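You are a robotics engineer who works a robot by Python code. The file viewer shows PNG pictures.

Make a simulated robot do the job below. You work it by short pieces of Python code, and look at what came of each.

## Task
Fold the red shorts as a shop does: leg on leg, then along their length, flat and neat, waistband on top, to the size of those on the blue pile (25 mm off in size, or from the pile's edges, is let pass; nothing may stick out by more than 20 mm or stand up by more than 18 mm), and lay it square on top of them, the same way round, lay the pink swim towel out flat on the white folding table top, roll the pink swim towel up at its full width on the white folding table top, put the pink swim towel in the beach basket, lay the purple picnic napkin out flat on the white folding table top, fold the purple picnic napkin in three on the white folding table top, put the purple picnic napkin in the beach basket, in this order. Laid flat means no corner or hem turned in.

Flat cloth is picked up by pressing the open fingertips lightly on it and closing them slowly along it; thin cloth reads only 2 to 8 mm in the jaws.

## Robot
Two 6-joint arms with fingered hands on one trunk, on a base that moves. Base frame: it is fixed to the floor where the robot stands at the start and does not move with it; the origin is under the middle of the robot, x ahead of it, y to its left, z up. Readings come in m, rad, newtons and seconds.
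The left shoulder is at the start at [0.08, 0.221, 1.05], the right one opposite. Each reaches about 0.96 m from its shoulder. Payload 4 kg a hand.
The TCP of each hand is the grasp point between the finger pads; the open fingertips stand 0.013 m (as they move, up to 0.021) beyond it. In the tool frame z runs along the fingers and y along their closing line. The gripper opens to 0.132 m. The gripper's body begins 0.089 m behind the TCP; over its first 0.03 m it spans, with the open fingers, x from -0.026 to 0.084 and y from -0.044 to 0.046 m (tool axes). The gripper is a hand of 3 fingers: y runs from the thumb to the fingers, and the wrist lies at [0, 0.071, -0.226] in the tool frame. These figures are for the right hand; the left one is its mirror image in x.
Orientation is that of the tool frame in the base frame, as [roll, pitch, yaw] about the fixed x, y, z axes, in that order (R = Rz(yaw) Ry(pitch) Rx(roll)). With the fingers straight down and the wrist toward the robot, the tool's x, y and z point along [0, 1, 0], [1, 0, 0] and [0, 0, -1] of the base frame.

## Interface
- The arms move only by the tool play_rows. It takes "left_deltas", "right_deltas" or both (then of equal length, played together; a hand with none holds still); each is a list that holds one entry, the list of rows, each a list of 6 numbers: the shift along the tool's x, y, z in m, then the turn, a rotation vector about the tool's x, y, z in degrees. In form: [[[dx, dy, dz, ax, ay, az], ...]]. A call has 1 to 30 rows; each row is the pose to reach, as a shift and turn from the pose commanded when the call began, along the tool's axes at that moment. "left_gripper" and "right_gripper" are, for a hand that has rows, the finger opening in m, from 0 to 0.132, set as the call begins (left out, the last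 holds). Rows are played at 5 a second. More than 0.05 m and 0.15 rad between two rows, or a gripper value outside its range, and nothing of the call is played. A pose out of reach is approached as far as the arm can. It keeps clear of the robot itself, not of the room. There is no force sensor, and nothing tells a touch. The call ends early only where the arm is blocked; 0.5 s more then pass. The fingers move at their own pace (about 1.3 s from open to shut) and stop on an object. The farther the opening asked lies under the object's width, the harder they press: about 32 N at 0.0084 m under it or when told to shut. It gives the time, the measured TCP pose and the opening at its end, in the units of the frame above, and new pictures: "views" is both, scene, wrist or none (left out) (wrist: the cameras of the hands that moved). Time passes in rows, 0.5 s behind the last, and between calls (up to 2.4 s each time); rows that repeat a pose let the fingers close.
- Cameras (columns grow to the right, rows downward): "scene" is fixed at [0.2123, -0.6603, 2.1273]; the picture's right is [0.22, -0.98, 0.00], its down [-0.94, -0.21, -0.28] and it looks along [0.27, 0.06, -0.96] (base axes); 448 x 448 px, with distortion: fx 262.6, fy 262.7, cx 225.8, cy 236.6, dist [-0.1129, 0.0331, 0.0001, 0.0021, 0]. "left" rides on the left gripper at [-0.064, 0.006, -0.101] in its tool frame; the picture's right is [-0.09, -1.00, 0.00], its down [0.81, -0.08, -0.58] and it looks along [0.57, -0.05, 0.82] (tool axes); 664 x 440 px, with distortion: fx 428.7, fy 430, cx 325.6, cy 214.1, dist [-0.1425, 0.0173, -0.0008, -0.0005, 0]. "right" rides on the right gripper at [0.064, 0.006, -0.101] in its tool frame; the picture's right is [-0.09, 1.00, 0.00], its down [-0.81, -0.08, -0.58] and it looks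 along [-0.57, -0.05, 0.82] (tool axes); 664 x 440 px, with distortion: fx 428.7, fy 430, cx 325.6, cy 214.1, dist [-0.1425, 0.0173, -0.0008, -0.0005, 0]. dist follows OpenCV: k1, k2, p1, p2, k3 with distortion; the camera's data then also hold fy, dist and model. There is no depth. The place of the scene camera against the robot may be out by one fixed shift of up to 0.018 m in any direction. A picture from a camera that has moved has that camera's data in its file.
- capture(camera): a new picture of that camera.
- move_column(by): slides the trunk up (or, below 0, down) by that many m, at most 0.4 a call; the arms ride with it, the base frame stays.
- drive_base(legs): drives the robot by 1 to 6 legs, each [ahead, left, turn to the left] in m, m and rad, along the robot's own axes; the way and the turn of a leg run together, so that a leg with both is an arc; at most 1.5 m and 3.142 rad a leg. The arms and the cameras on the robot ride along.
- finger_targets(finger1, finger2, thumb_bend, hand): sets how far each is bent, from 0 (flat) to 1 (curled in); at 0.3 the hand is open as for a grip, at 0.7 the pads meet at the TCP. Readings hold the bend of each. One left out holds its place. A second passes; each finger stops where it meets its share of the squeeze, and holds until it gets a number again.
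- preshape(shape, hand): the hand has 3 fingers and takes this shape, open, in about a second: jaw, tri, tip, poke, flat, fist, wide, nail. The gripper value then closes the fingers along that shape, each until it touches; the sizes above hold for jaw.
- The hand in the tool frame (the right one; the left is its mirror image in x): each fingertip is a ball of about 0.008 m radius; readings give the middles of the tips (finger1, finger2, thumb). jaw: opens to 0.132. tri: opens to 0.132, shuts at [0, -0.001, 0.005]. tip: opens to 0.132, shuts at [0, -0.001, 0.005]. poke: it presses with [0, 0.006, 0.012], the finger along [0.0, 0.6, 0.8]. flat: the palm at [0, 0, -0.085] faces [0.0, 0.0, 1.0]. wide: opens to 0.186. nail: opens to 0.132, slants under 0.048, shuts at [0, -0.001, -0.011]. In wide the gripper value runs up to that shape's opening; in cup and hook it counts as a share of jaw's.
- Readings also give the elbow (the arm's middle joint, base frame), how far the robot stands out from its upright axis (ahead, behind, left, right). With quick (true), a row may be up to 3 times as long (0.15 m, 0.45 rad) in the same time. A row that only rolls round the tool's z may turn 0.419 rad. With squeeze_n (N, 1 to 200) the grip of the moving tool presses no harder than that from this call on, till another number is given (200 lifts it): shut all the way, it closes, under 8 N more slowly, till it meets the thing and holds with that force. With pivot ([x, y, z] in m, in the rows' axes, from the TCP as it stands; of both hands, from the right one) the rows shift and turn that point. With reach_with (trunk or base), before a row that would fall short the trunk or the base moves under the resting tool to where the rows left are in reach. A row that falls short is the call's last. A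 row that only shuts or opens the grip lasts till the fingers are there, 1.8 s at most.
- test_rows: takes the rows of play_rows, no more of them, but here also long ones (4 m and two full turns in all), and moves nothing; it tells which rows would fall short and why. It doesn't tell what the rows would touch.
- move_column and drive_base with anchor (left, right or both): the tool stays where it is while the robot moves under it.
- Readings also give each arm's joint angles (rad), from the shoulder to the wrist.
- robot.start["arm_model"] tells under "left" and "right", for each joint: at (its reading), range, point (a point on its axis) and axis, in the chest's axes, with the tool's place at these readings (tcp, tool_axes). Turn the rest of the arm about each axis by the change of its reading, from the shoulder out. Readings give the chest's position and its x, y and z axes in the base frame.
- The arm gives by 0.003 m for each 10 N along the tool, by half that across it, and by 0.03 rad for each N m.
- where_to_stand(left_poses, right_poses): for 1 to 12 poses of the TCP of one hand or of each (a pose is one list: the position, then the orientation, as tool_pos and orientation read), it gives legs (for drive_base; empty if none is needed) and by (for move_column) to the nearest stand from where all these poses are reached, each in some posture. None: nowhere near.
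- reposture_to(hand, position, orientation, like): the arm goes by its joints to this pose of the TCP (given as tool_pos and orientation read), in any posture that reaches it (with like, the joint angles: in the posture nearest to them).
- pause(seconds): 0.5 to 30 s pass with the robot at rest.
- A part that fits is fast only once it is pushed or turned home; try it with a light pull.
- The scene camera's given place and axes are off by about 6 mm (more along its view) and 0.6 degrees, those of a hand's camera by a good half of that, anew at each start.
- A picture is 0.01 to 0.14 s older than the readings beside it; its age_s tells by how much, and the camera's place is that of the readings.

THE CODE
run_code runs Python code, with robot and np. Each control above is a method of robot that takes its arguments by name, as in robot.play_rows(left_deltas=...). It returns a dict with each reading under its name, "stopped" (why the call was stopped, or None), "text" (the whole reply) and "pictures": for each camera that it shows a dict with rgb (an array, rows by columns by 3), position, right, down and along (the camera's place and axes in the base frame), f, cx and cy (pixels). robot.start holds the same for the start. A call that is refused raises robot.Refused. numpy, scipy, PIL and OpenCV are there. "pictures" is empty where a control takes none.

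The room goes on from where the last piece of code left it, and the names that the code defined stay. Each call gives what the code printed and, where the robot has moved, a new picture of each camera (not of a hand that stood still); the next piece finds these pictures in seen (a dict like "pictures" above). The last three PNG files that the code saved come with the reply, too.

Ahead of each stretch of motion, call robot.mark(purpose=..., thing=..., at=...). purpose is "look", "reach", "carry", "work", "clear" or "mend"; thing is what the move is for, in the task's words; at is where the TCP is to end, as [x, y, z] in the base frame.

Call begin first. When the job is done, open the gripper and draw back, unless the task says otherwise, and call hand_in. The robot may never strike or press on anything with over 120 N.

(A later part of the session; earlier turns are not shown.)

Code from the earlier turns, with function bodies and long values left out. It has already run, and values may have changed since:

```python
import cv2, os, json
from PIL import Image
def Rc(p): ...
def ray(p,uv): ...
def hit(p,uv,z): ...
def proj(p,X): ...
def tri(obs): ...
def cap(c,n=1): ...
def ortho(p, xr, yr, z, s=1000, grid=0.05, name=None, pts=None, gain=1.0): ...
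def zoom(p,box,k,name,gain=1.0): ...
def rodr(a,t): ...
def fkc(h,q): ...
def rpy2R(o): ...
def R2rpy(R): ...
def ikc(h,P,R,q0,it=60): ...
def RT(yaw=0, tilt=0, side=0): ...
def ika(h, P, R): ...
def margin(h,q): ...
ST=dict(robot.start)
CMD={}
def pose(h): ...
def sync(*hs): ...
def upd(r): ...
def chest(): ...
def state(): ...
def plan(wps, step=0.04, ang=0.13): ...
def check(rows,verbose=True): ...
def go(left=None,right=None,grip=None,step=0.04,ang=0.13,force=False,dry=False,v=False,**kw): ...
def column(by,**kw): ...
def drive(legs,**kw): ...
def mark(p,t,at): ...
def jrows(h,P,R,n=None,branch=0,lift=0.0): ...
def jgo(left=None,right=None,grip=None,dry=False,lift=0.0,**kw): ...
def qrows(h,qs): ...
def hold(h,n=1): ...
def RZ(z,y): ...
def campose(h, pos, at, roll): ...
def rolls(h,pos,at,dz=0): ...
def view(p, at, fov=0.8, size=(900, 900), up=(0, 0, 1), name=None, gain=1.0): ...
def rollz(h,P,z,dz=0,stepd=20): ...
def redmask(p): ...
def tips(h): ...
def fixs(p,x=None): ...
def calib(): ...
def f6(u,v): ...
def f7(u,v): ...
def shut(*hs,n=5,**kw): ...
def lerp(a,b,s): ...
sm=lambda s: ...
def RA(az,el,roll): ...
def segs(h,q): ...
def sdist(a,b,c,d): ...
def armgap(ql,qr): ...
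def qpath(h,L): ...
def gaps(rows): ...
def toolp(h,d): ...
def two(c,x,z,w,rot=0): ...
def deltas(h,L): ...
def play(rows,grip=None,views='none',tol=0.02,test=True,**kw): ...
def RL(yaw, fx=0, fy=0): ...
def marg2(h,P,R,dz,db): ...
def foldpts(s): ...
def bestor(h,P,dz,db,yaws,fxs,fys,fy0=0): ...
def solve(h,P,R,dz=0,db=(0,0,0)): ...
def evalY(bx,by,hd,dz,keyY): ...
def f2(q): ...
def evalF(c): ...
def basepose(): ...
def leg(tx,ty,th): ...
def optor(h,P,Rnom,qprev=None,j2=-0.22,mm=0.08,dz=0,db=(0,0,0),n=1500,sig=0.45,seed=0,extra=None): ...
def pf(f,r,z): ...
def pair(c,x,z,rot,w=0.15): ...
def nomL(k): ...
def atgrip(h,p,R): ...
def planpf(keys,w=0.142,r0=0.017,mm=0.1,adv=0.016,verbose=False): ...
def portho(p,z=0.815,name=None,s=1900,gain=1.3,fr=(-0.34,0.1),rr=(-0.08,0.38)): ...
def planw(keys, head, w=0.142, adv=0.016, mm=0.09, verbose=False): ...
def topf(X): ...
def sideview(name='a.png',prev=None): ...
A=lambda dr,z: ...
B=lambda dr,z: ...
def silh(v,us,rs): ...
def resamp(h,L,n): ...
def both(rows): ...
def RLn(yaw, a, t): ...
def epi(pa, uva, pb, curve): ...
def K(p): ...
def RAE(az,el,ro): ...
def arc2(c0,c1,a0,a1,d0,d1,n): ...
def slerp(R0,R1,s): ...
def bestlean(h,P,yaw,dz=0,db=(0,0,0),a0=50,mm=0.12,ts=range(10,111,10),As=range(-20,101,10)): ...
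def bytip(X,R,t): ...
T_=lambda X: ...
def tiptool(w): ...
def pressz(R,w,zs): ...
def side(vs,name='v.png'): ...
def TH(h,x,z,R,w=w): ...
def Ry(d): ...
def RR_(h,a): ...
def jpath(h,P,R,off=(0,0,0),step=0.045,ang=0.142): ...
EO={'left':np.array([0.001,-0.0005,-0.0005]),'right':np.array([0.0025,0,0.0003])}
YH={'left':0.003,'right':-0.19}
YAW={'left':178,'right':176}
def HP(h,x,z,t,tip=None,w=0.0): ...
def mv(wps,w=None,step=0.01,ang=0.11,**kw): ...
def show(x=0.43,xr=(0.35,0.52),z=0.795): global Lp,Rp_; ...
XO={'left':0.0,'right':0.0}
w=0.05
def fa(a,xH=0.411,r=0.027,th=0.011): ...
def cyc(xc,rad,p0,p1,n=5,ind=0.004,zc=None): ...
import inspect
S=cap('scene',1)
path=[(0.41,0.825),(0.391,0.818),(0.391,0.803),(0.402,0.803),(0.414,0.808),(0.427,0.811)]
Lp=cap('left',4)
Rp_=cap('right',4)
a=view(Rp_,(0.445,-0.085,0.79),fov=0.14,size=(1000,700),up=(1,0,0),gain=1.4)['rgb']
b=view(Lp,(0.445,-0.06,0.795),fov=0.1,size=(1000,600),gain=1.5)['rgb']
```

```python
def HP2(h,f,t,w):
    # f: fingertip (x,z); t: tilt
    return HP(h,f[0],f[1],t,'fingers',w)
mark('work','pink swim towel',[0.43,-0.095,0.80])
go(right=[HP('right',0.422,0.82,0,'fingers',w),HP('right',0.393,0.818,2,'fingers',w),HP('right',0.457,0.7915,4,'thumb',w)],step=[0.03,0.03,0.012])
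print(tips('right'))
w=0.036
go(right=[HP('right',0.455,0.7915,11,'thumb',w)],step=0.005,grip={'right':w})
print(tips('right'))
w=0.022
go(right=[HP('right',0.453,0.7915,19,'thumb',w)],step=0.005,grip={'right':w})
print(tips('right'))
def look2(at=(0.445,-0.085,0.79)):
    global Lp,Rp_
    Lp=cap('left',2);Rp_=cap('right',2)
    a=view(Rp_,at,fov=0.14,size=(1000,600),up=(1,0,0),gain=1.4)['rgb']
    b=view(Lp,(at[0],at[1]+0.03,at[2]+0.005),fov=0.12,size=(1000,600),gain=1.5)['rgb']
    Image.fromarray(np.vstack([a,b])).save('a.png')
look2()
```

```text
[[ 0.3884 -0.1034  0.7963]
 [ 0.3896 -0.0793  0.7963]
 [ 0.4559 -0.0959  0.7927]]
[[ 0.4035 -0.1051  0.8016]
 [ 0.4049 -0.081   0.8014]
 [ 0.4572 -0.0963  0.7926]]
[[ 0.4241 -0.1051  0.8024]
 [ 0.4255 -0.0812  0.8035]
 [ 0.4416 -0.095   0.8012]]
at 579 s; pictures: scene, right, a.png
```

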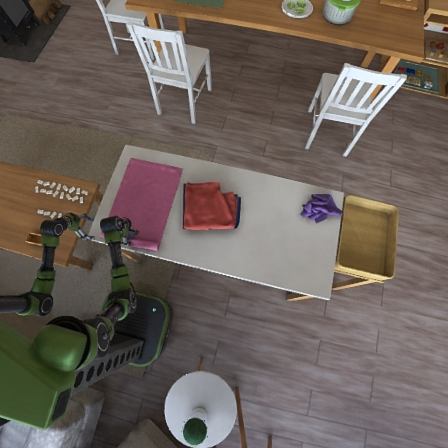

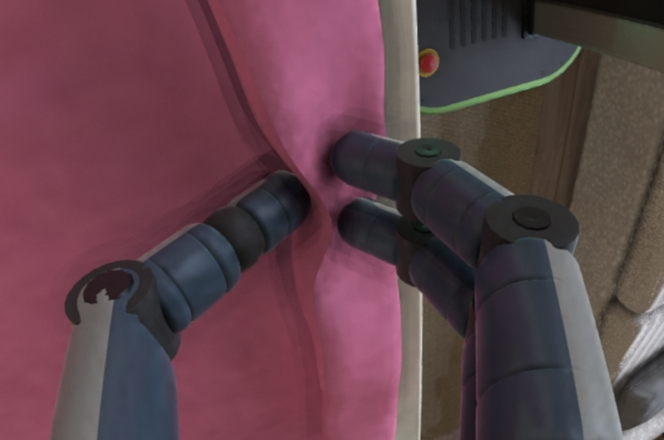

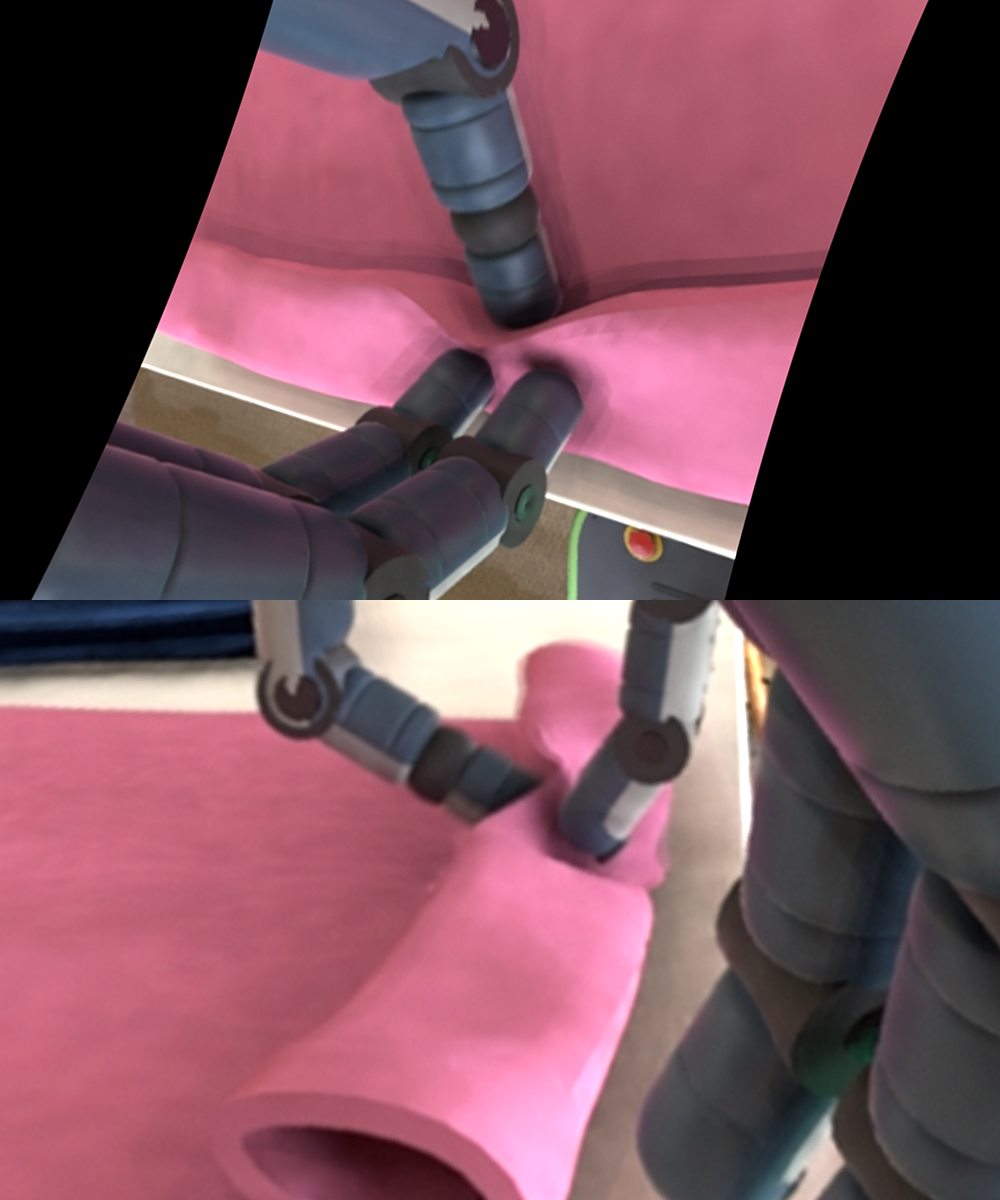

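```python
state()
print(CMD['right'][0])
w=0.003
go(right=[HP('right',0.452,0.798,26,'thumb',w),HP('right',0.463,0.7945,33,'thumb',w)],step=0.006)
print(tips('right'))
look2()
```

```text
left [0.4464 0.1246 0.8191] err [ 0.0014 -0.0004 -0.0009] rot err 0.4 w 0.0894 q [ 0.08 -0.09  0.    1.92  0.11 -1.14 -2.68]
right [ 0.4349 -0.0944  0.8014] err [ 0.0013  0.0006 -0.0005] rot err 0.1 w 0.0182 q [-0.43  0.23  0.    1.57 -0.18 -1.48 -2.65]
base [-0.0597, -0.0544, -0.003] chest [-0.0601, -0.075, 1.3533] t 578.3
[ 0.4336 -0.095   0.8019]
[[ 0.4429 -0.1046  0.8054]
 [ 0.4454 -0.0814  0.8058]
 [ 0.4664 -0.0943  0.7937]]
at 581 s; pictures: scene, right, a.png
```

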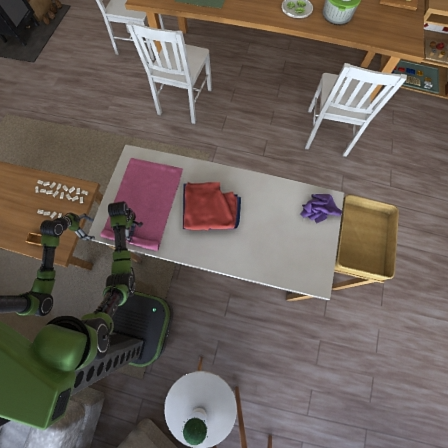

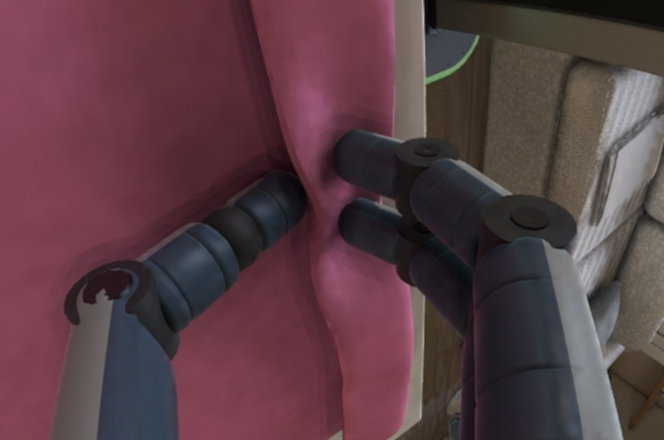

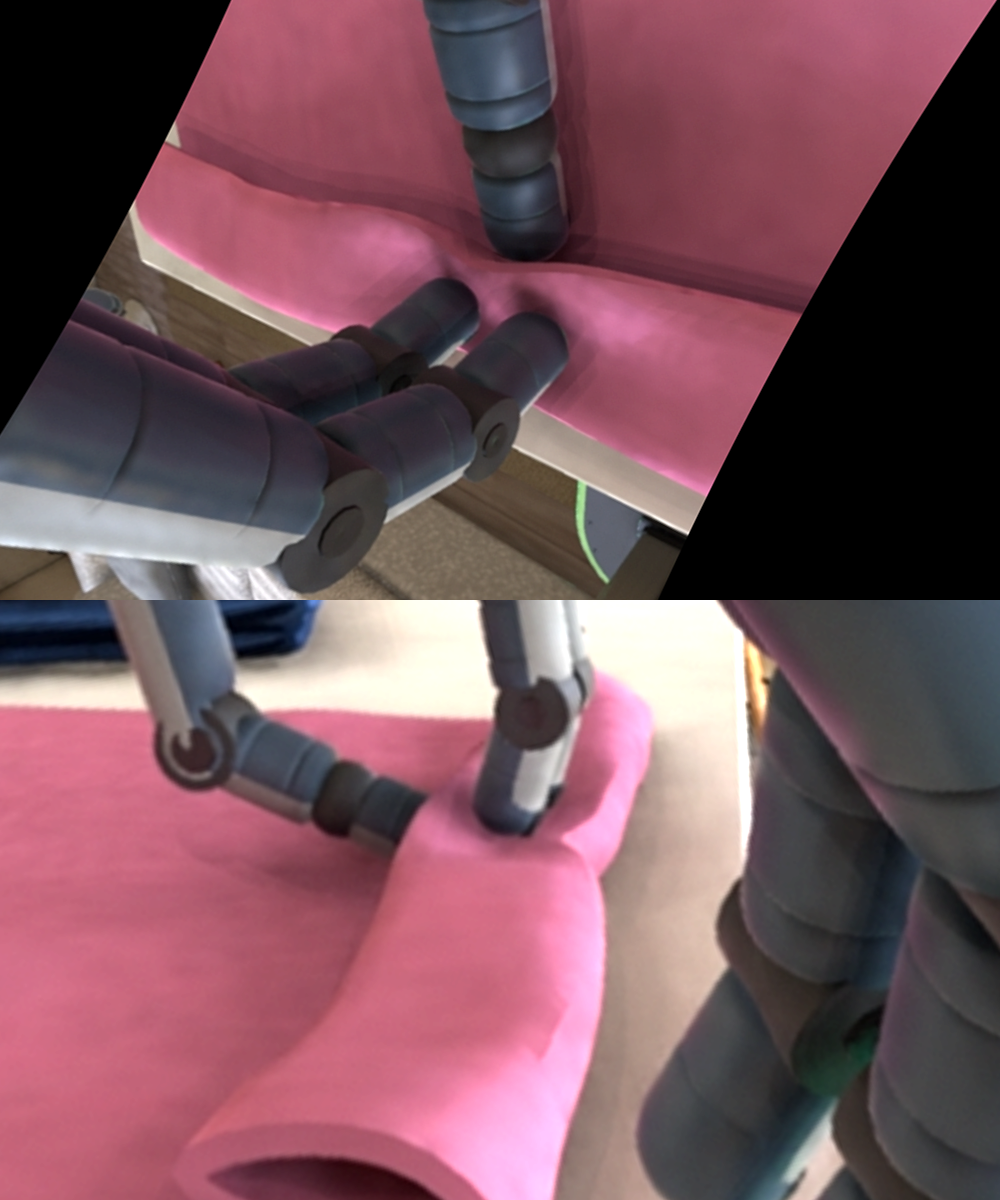

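```python
w=0.03
go(right=[HP('right',0.447,0.808,16,'fingers',w)],step=0.01,ang=0.14,grip={'right':w})
print(tips('right'))
w=0.05
go(right=[HP('right',0.452,0.809,2,'fingers',w),HP('right',0.462,0.811,0,'fingers',w)],step=0.01,ang=0.14,grip={'right':w})
print(tips('right'))
look2((0.455,-0.085,0.79))
Image.fromarray(np.vstack([ortho(p,(0.37,0.54),(-0.3,0.1),0.795,s=2500,gain=g,grid=0.02) for p,g in ((Lp,1.4),(Rp_,1.3))])).save('b.png')
```

```text
[[ 0.4456 -0.1038  0.8102]
 [ 0.4476 -0.0817  0.8101]
 [ 0.4931 -0.0967  0.7976]]
[[ 0.4597 -0.1034  0.814 ]
 [ 0.4617 -0.0804  0.8137]
 [ 0.5275 -0.0961  0.8145]]
at 583 s; pictures: scene, right, a.png, b.png
```

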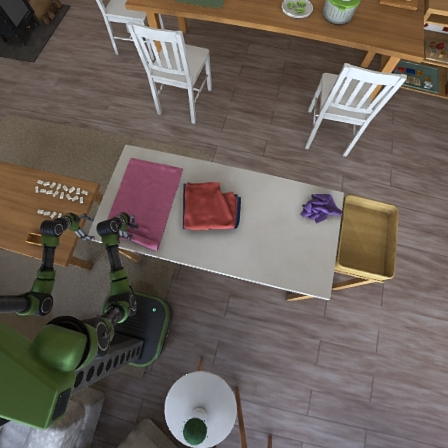

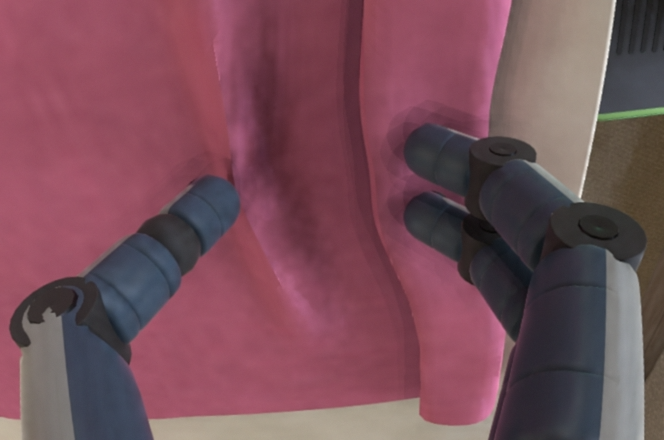

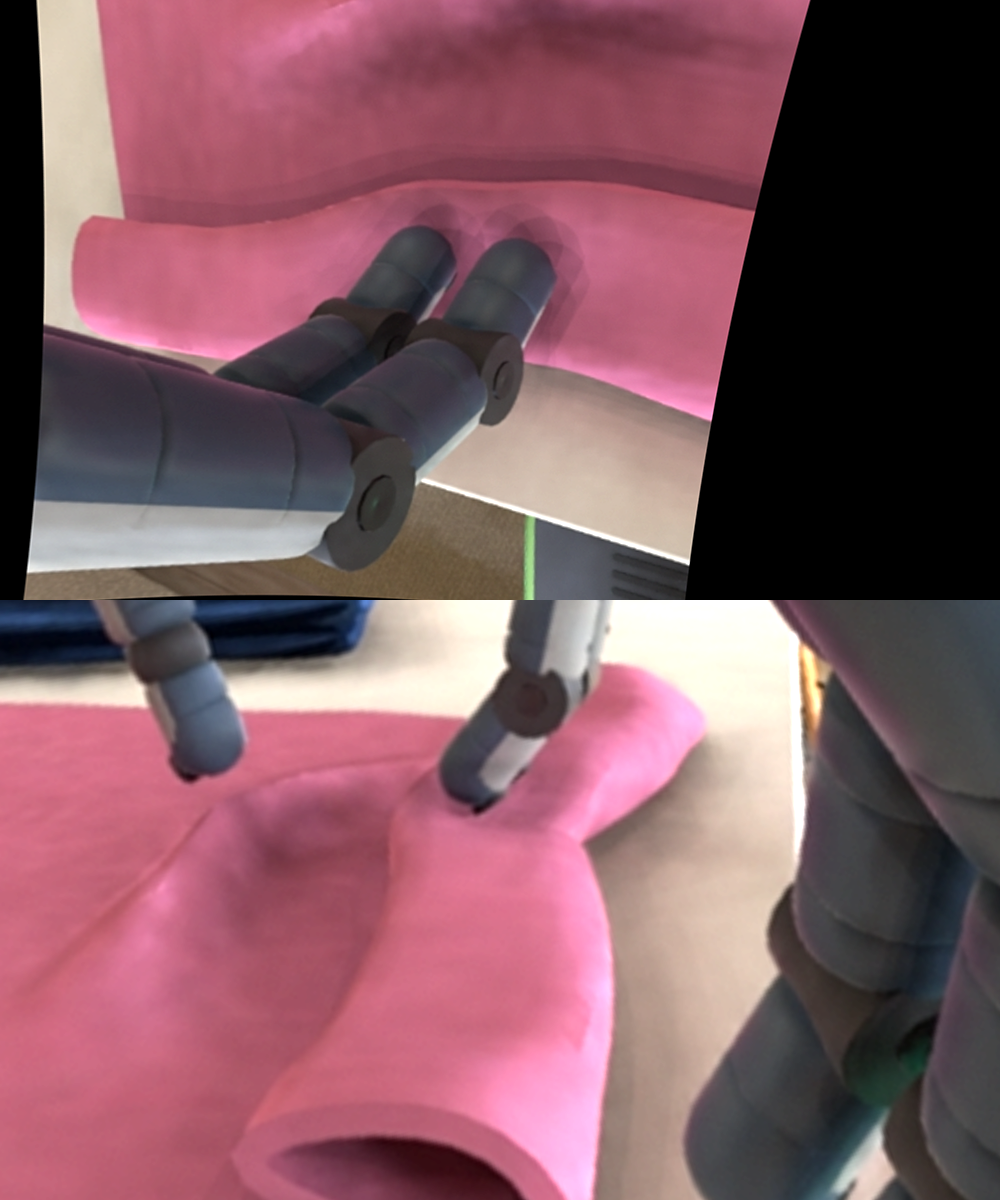

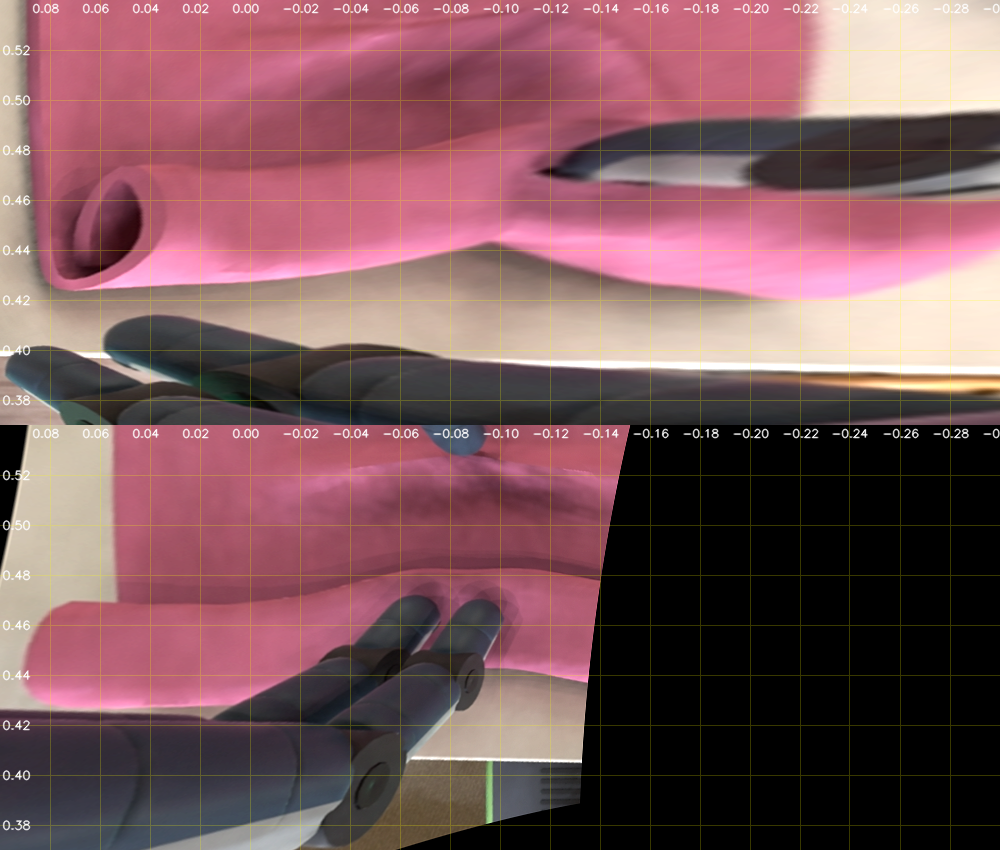

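```python
mark('mend','pink swim towel',[0.455,-0.095,0.805])
go(right=[HP('right',0.458,0.826,6,'fingers',w),HP('right',0.498,0.808,16,'thumb',w),HP('right',0.497,0.7895,16,'thumb',w),HP('right',0.482,0.7895,16,'thumb',w)],step=[0.02,0.02,0.01,0.005])
print(tips('right'))
look2((0.465,-0.085,0.79))
Image.fromarray(np.vstack([ortho(p,(0.39,0.56),(-0.3,0.1),0.795,s=2500,gain=g,grid=0.02) for p,g in ((Lp,1.4),(Rp_,1.3))])).save('b.png')
```

```text
[[ 0.4191 -0.1035  0.8097]
 [ 0.4209 -0.0805  0.8093]
 [ 0.4845 -0.0959  0.7922]]
at 585 s; pictures: scene, right, a.png, b.png
```

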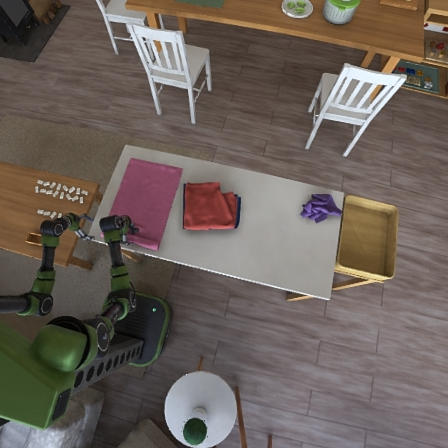

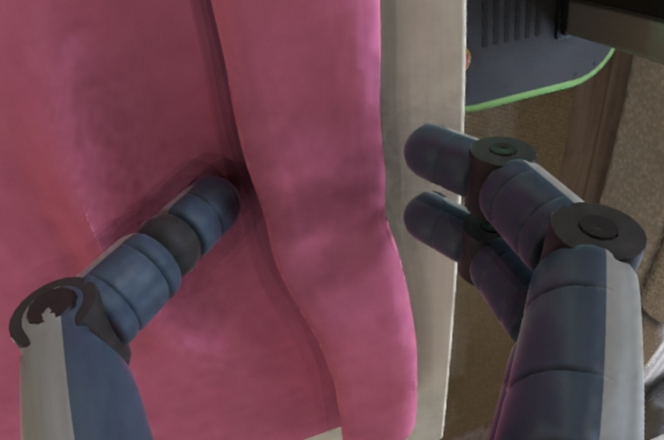

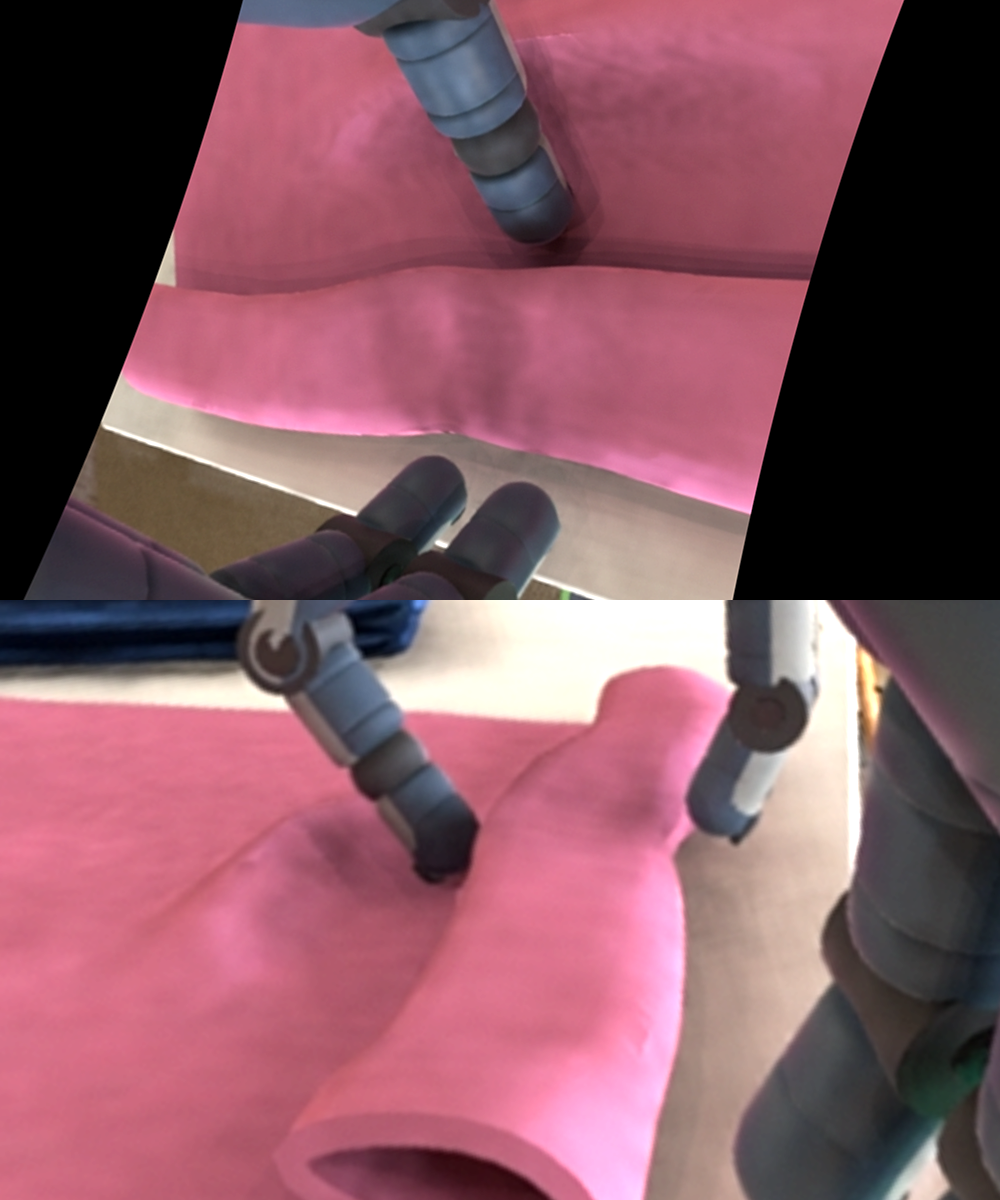

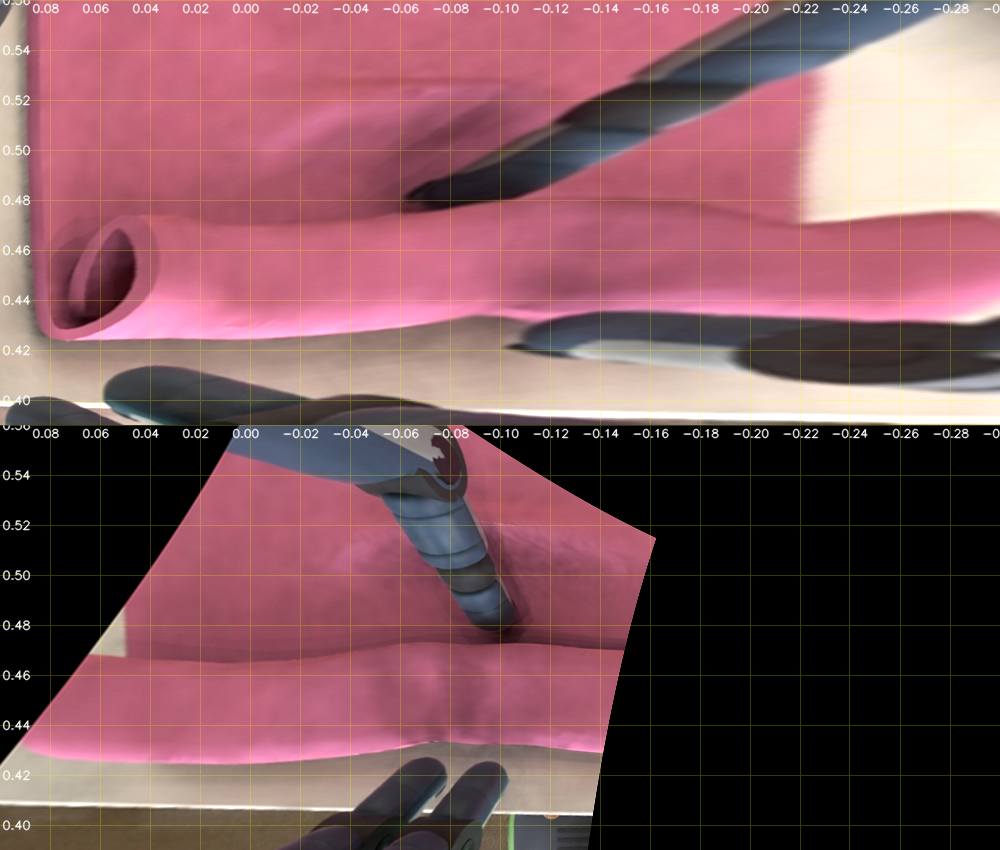

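```python
go(right=[HP('right',0.475,0.7895,16,'thumb',w)],step=0.004)
YH['left']=-0.008;YH['right']=-0.178
mark('work','pink swim towel',[0.445,-0.178,0.82])
Pl,Rl=HP('left',0.415,0.83,0,'fingers',w);Pr,Rr=HP('right',0.415,0.83,0,'fingers',w)
P0,R0=CMD['right']
rows=plan({'left':[(CMD['left'][0]+[0,0,0.025],None),((Pl+CMD['left'][0])/2+[0,0,0.02],slerp(CMD['left'][1],Rl,0.5)),(Pl,Rl)],'right':[(P0+[0.003,0,0.033],None),((Pr+P0)/2+[0,0,0.02],slerp(R0,Rr,0.6)),(Pr,Rr)]},0.03,0.12)
print(check(rows),gaps(rows).min())
play(rows,{'left':w})
show(xr=(0.38,0.55))
```

```text
chk left n 8 margin 0.23 elbowz 0.97 jump 0.09 qend [-0.41  0.05  0.    1.88 -0.24 -1.27 -2.77]  []
chk right n 8 margin 0.23 elbowz 0.97 jump 0.06 qend [-0.32  0.01  0.    1.93 -0.27 -1.29 -2.77]  []
True 0.05865336128507286
[[0.416, 0.007, 0.833], [0.415, -0.018, 0.832], [0.482, -0.008, 0.834]] [[0.414, -0.187, 0.832], [0.416, -0.164, 0.832], [0.482, -0.18, 0.833]]
at 589 s; pictures: scene, right, left, a.png
```

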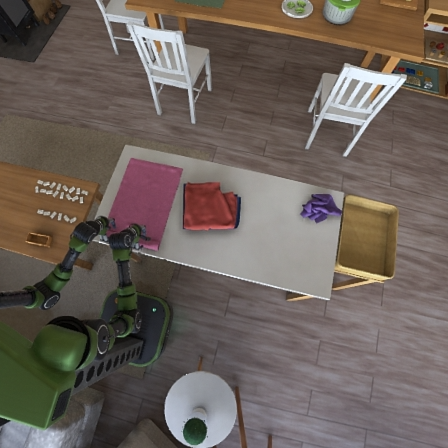

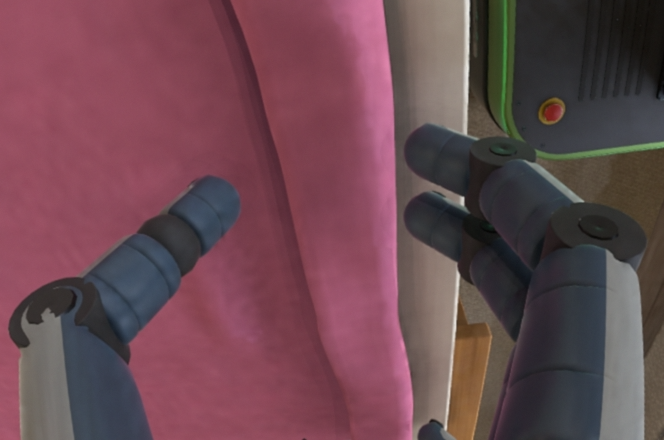

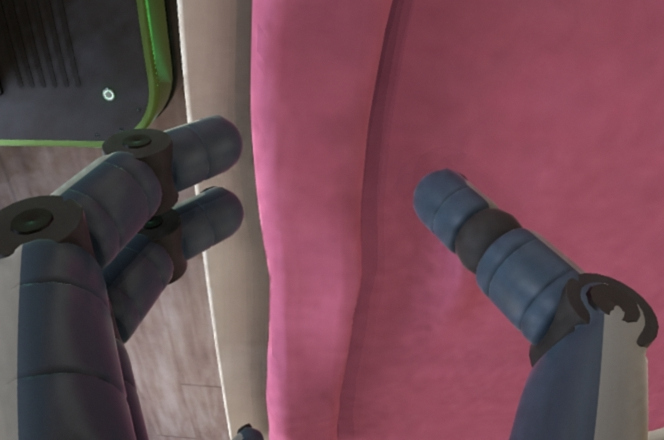

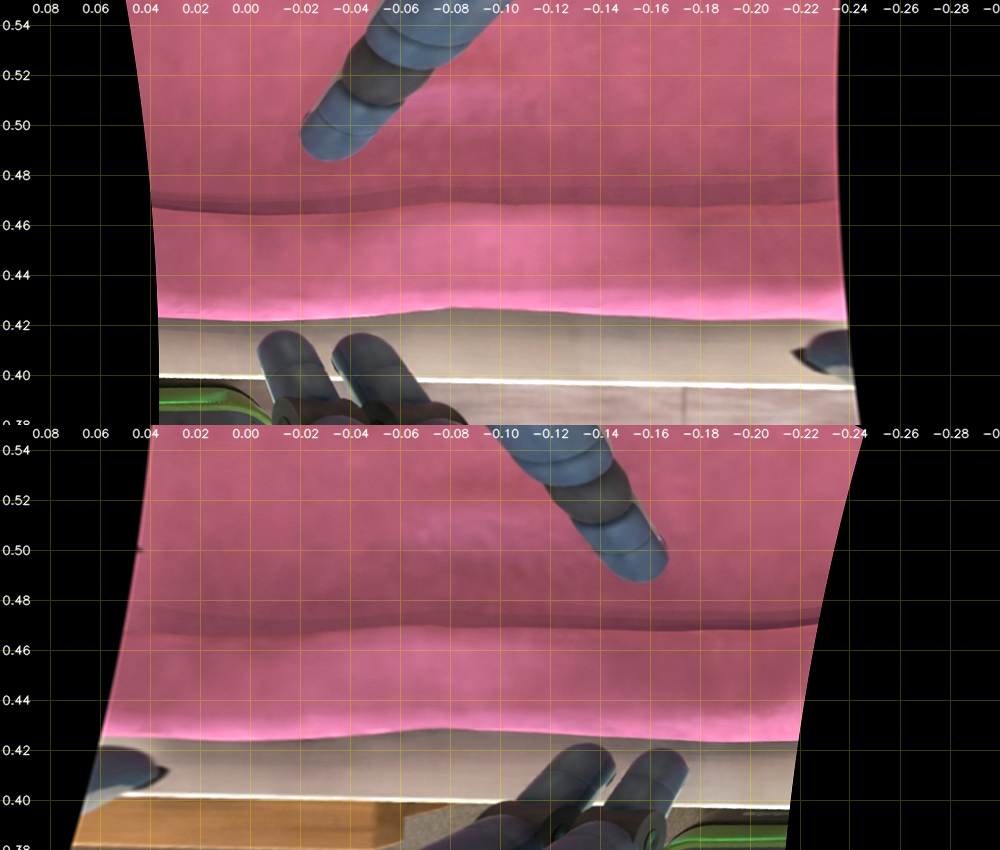

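```python
EO['left'][2]+=0.0022;EO['right'][2]+=0.0018
mark('work','pink swim towel',[0.52,-0.178,0.815])
mv([(0.418,0.812,0,'fingers',w),(0.426,0.804,0,'fingers',w),(0.445,0.809,0,'fingers',w),(0.465,0.811,0,'fingers',w),(0.487,0.811,0,'fingers',w)],step=[0.02,0.012,0.01,0.01,0.011])
show(xr=(0.40,0.57))
```

```text
[[0.489, 0.008, 0.811], [0.488, -0.018, 0.81], [0.555, -0.007, 0.812]] [[0.485, -0.187, 0.812], [0.487, -0.164, 0.812], [0.553, -0.18, 0.813]]
at 591 s; pictures: scene, right, left, a.png
```

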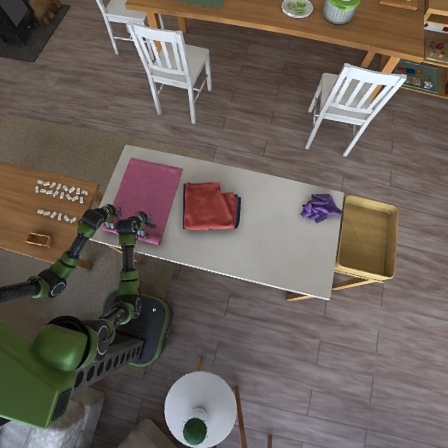

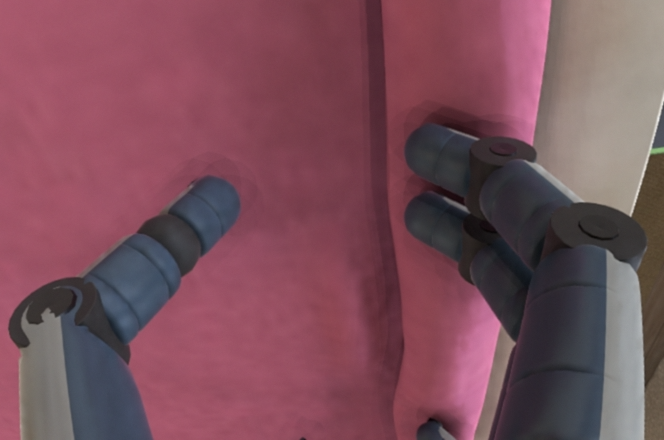

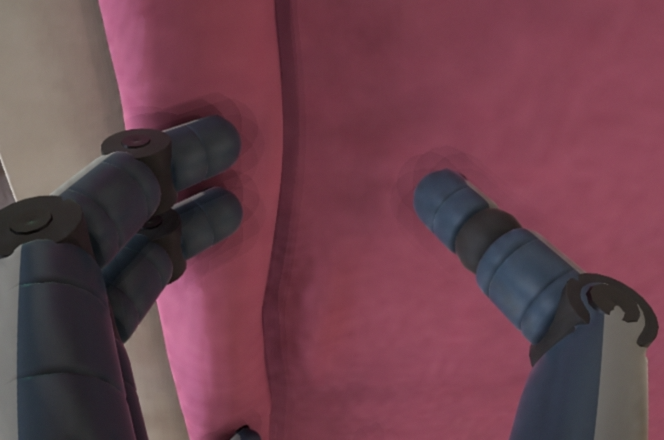

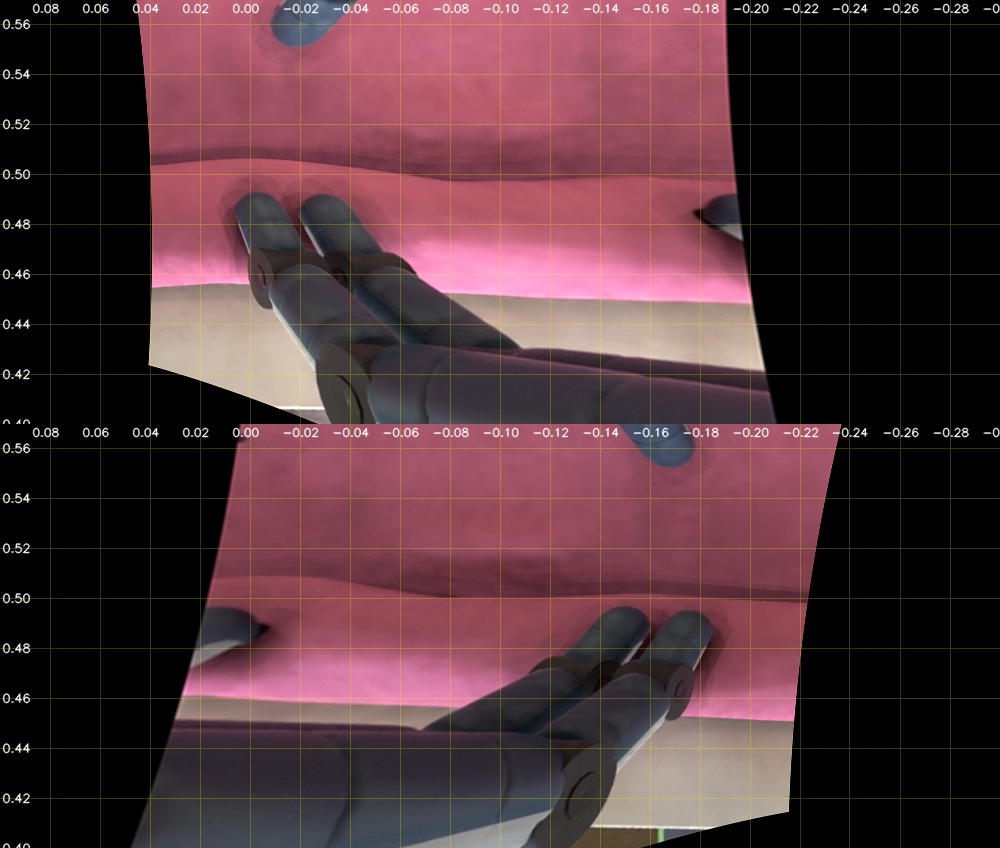

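```python
XO['left']=-0.002;XO['right']=0.002
mv([(0.484,0.828,0,'fingers',w),(0.448,0.832,0,'fingers',w)],step=[0.02,0.025])
show(xr=(0.40,0.57))
```

```text
[[0.446, 0.007, 0.831], [0.446, -0.018, 0.83], [0.513, -0.008, 0.832]] [[0.449, -0.187, 0.834], [0.451, -0.164, 0.833], [0.517, -0.179, 0.834]]
at 592 s; pictures: scene, right, left, a.png
```

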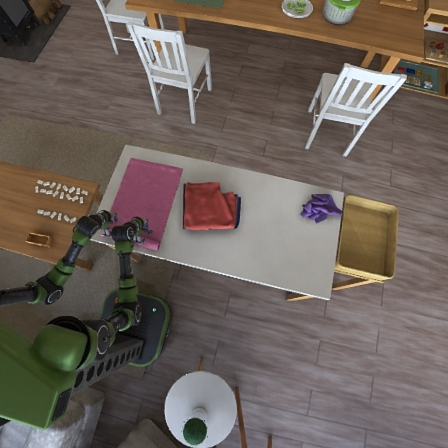

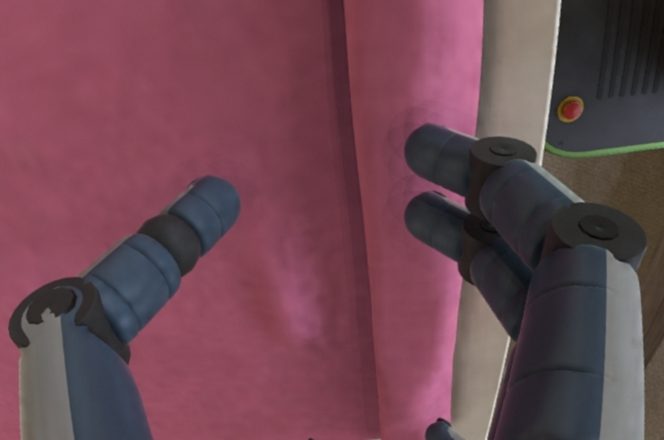

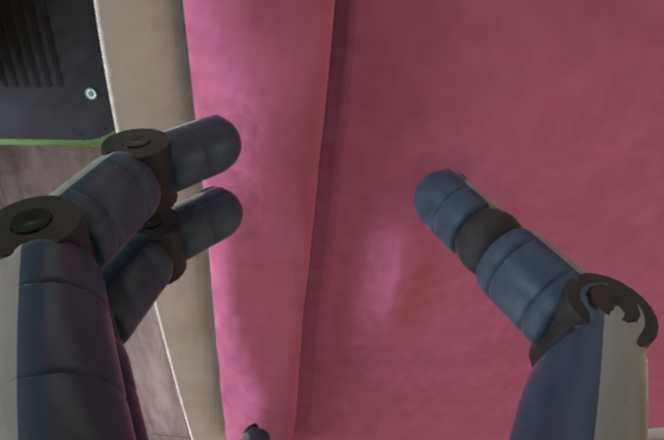

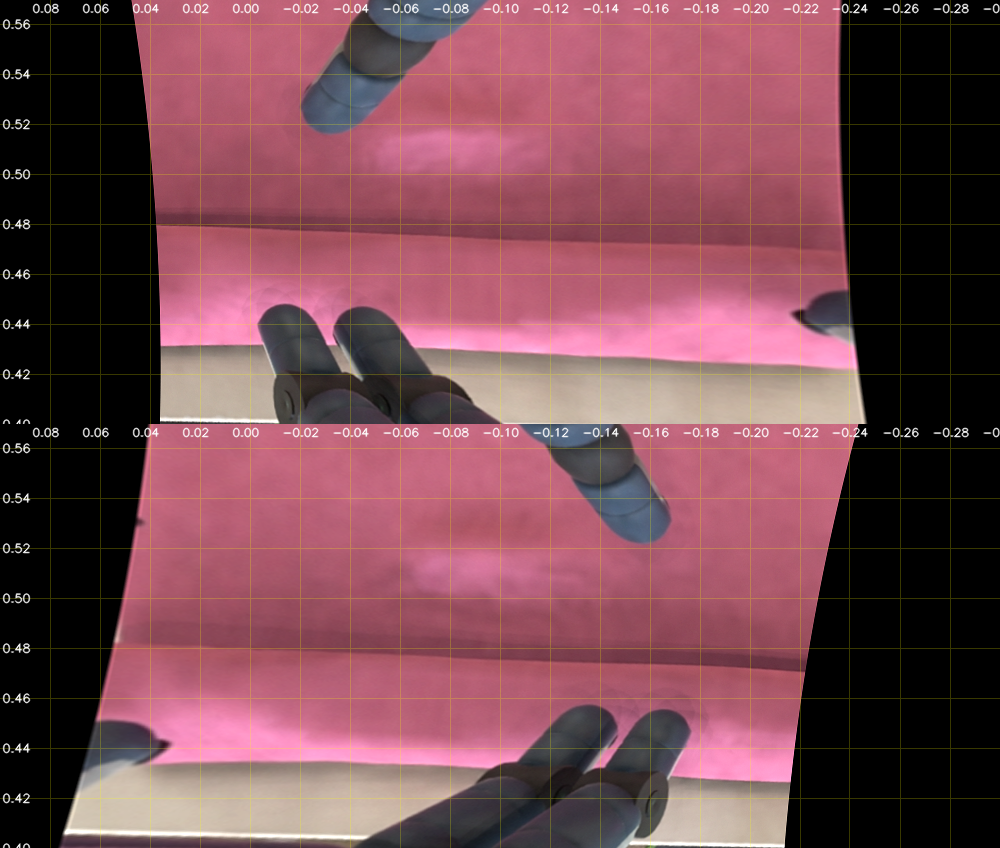

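```python
p=Rp_;P,R=pose('right')
def inpl(uv,xp):
    d=R.T@ray(p,[uv])[0];o=R.T@(np.array(p['position'])-P);s=(xp-o[0])/d[0];return (o+s*d).round(4)
for n,uv,xp in (('tip',(432,152),0.012),('disc1',(505,150),0.0215),('disc2',(598,227),0.0225),('ttip',(212,205),0),('tring',(168,245),0),('tknuck',(50,300),0.011)):
    print(n,inpl(uv,xp))
print([k for k in ST if 'right' in k]);print({k:ST[k] for k in ST if 'right' in k and 'bend' in k})
# profile picture in the plane x=0.012 of tool
ys=np.arange(-0.09,0.09,0.0002);zs=np.arange(-0.08,0.02,0.0002)
Y,Z=np.meshgrid(ys,zs)
ims=[]
for xp in (0.012,0.0):
    X=P+np.c_[np.full(Y.size,xp),Y.ravel(),Z.ravel()]@R.T
    uv=proj(p,X).reshape(*Y.shape,2).astype(np.float32);ims.append(np.clip(cv2.remap(p['rgb'],uv[...,0],uv[...,1],cv2.INTER_LINEAR)*1.5,0,255).astype(np.uint8))
Image.fromarray(np.vstack(ims)).save('a.png')
```

```text
tip [0.012  0.0294 0.0007]
disc1 [ 0.0215  0.041  -0.0187]
disc2 [ 0.0225  0.0463 -0.0485]
ttip [ 0.     -0.0331  0.0019]
tring [ 0.     -0.0411 -0.0156]
tknuck [ 0.011  -0.054  -0.0452]
['right_tool_pos', 'right_orientation', 'right_gripper_width', 'right_shape', 'right_bend', 'right_fingertips', 'right_joint angles', 'right_elbow', "right joints allow a turn about the tool's z of", 'right hand out of reach, approached as far as the arm can']
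{'right_bend': [0.55, 0.55, 0.55]}
at 592 s; pictures: a.png
```

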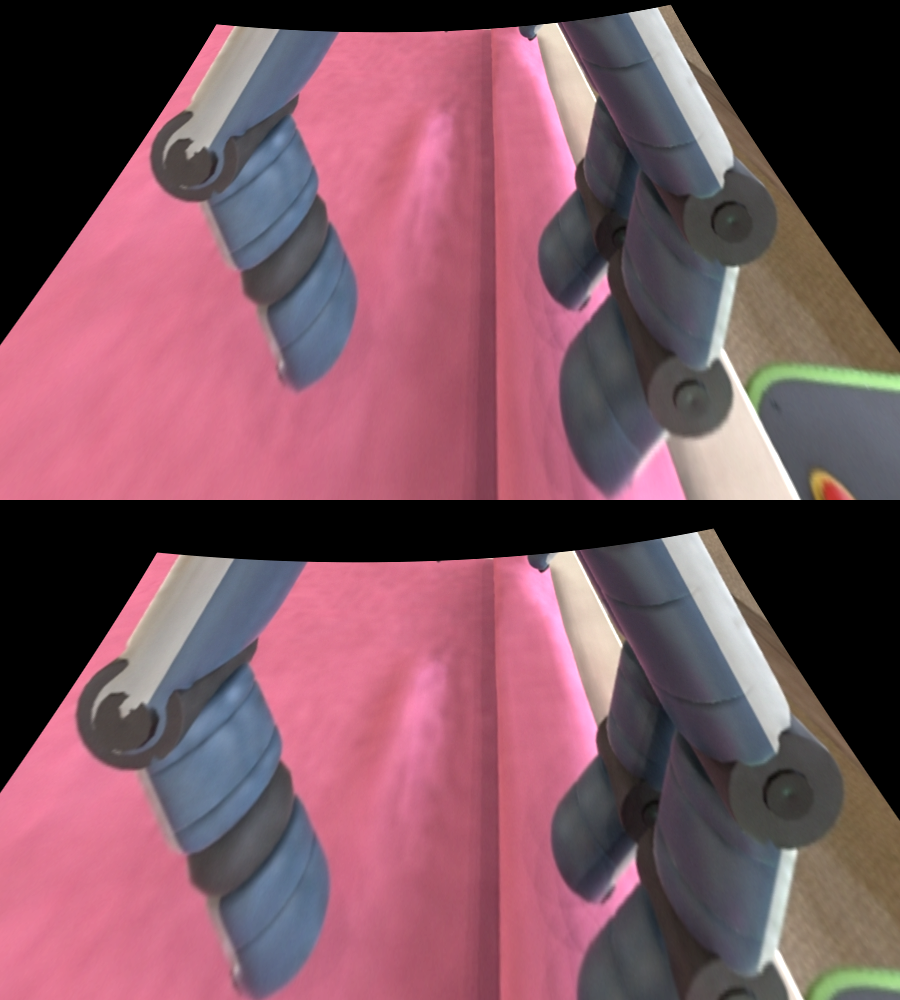

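```python
w=0.02;XO['left']=0.002;XO['right']=-0.002
mark('work','pink swim towel',[0.57,-0.178,0.82])
mv([(0.42,0.83,20,'thumb',w),(0.402,0.812,34,'thumb',w),(0.402,0.7955,34,'thumb',w)],w=w,step=[0.03,0.02,0.01],ang=0.13)
print(tips('left'),tips('right'))
mv([(0.476,0.8095,34,'thumb',w)],step=0.012)
show(xr=(0.40,0.57));side([Lp['rgb'],Rp_['rgb']],'b.png')
```

```text
[[ 0.3747  0.0076  0.8132]
 [ 0.3728 -0.0174  0.813 ]
 [ 0.4045 -0.0064  0.7938]] [[ 0.3684 -0.1876  0.8122]
 [ 0.3707 -0.1635  0.8129]
 [ 0.4    -0.1772  0.7937]]
[[0.451, 0.006, 0.826], [0.449, -0.019, 0.826], [0.481, -0.008, 0.807]] [[0.442, -0.189, 0.826], [0.445, -0.165, 0.827], [0.474, -0.179, 0.808]]
at 596 s; pictures: scene, right, left, a.png, b.png
```

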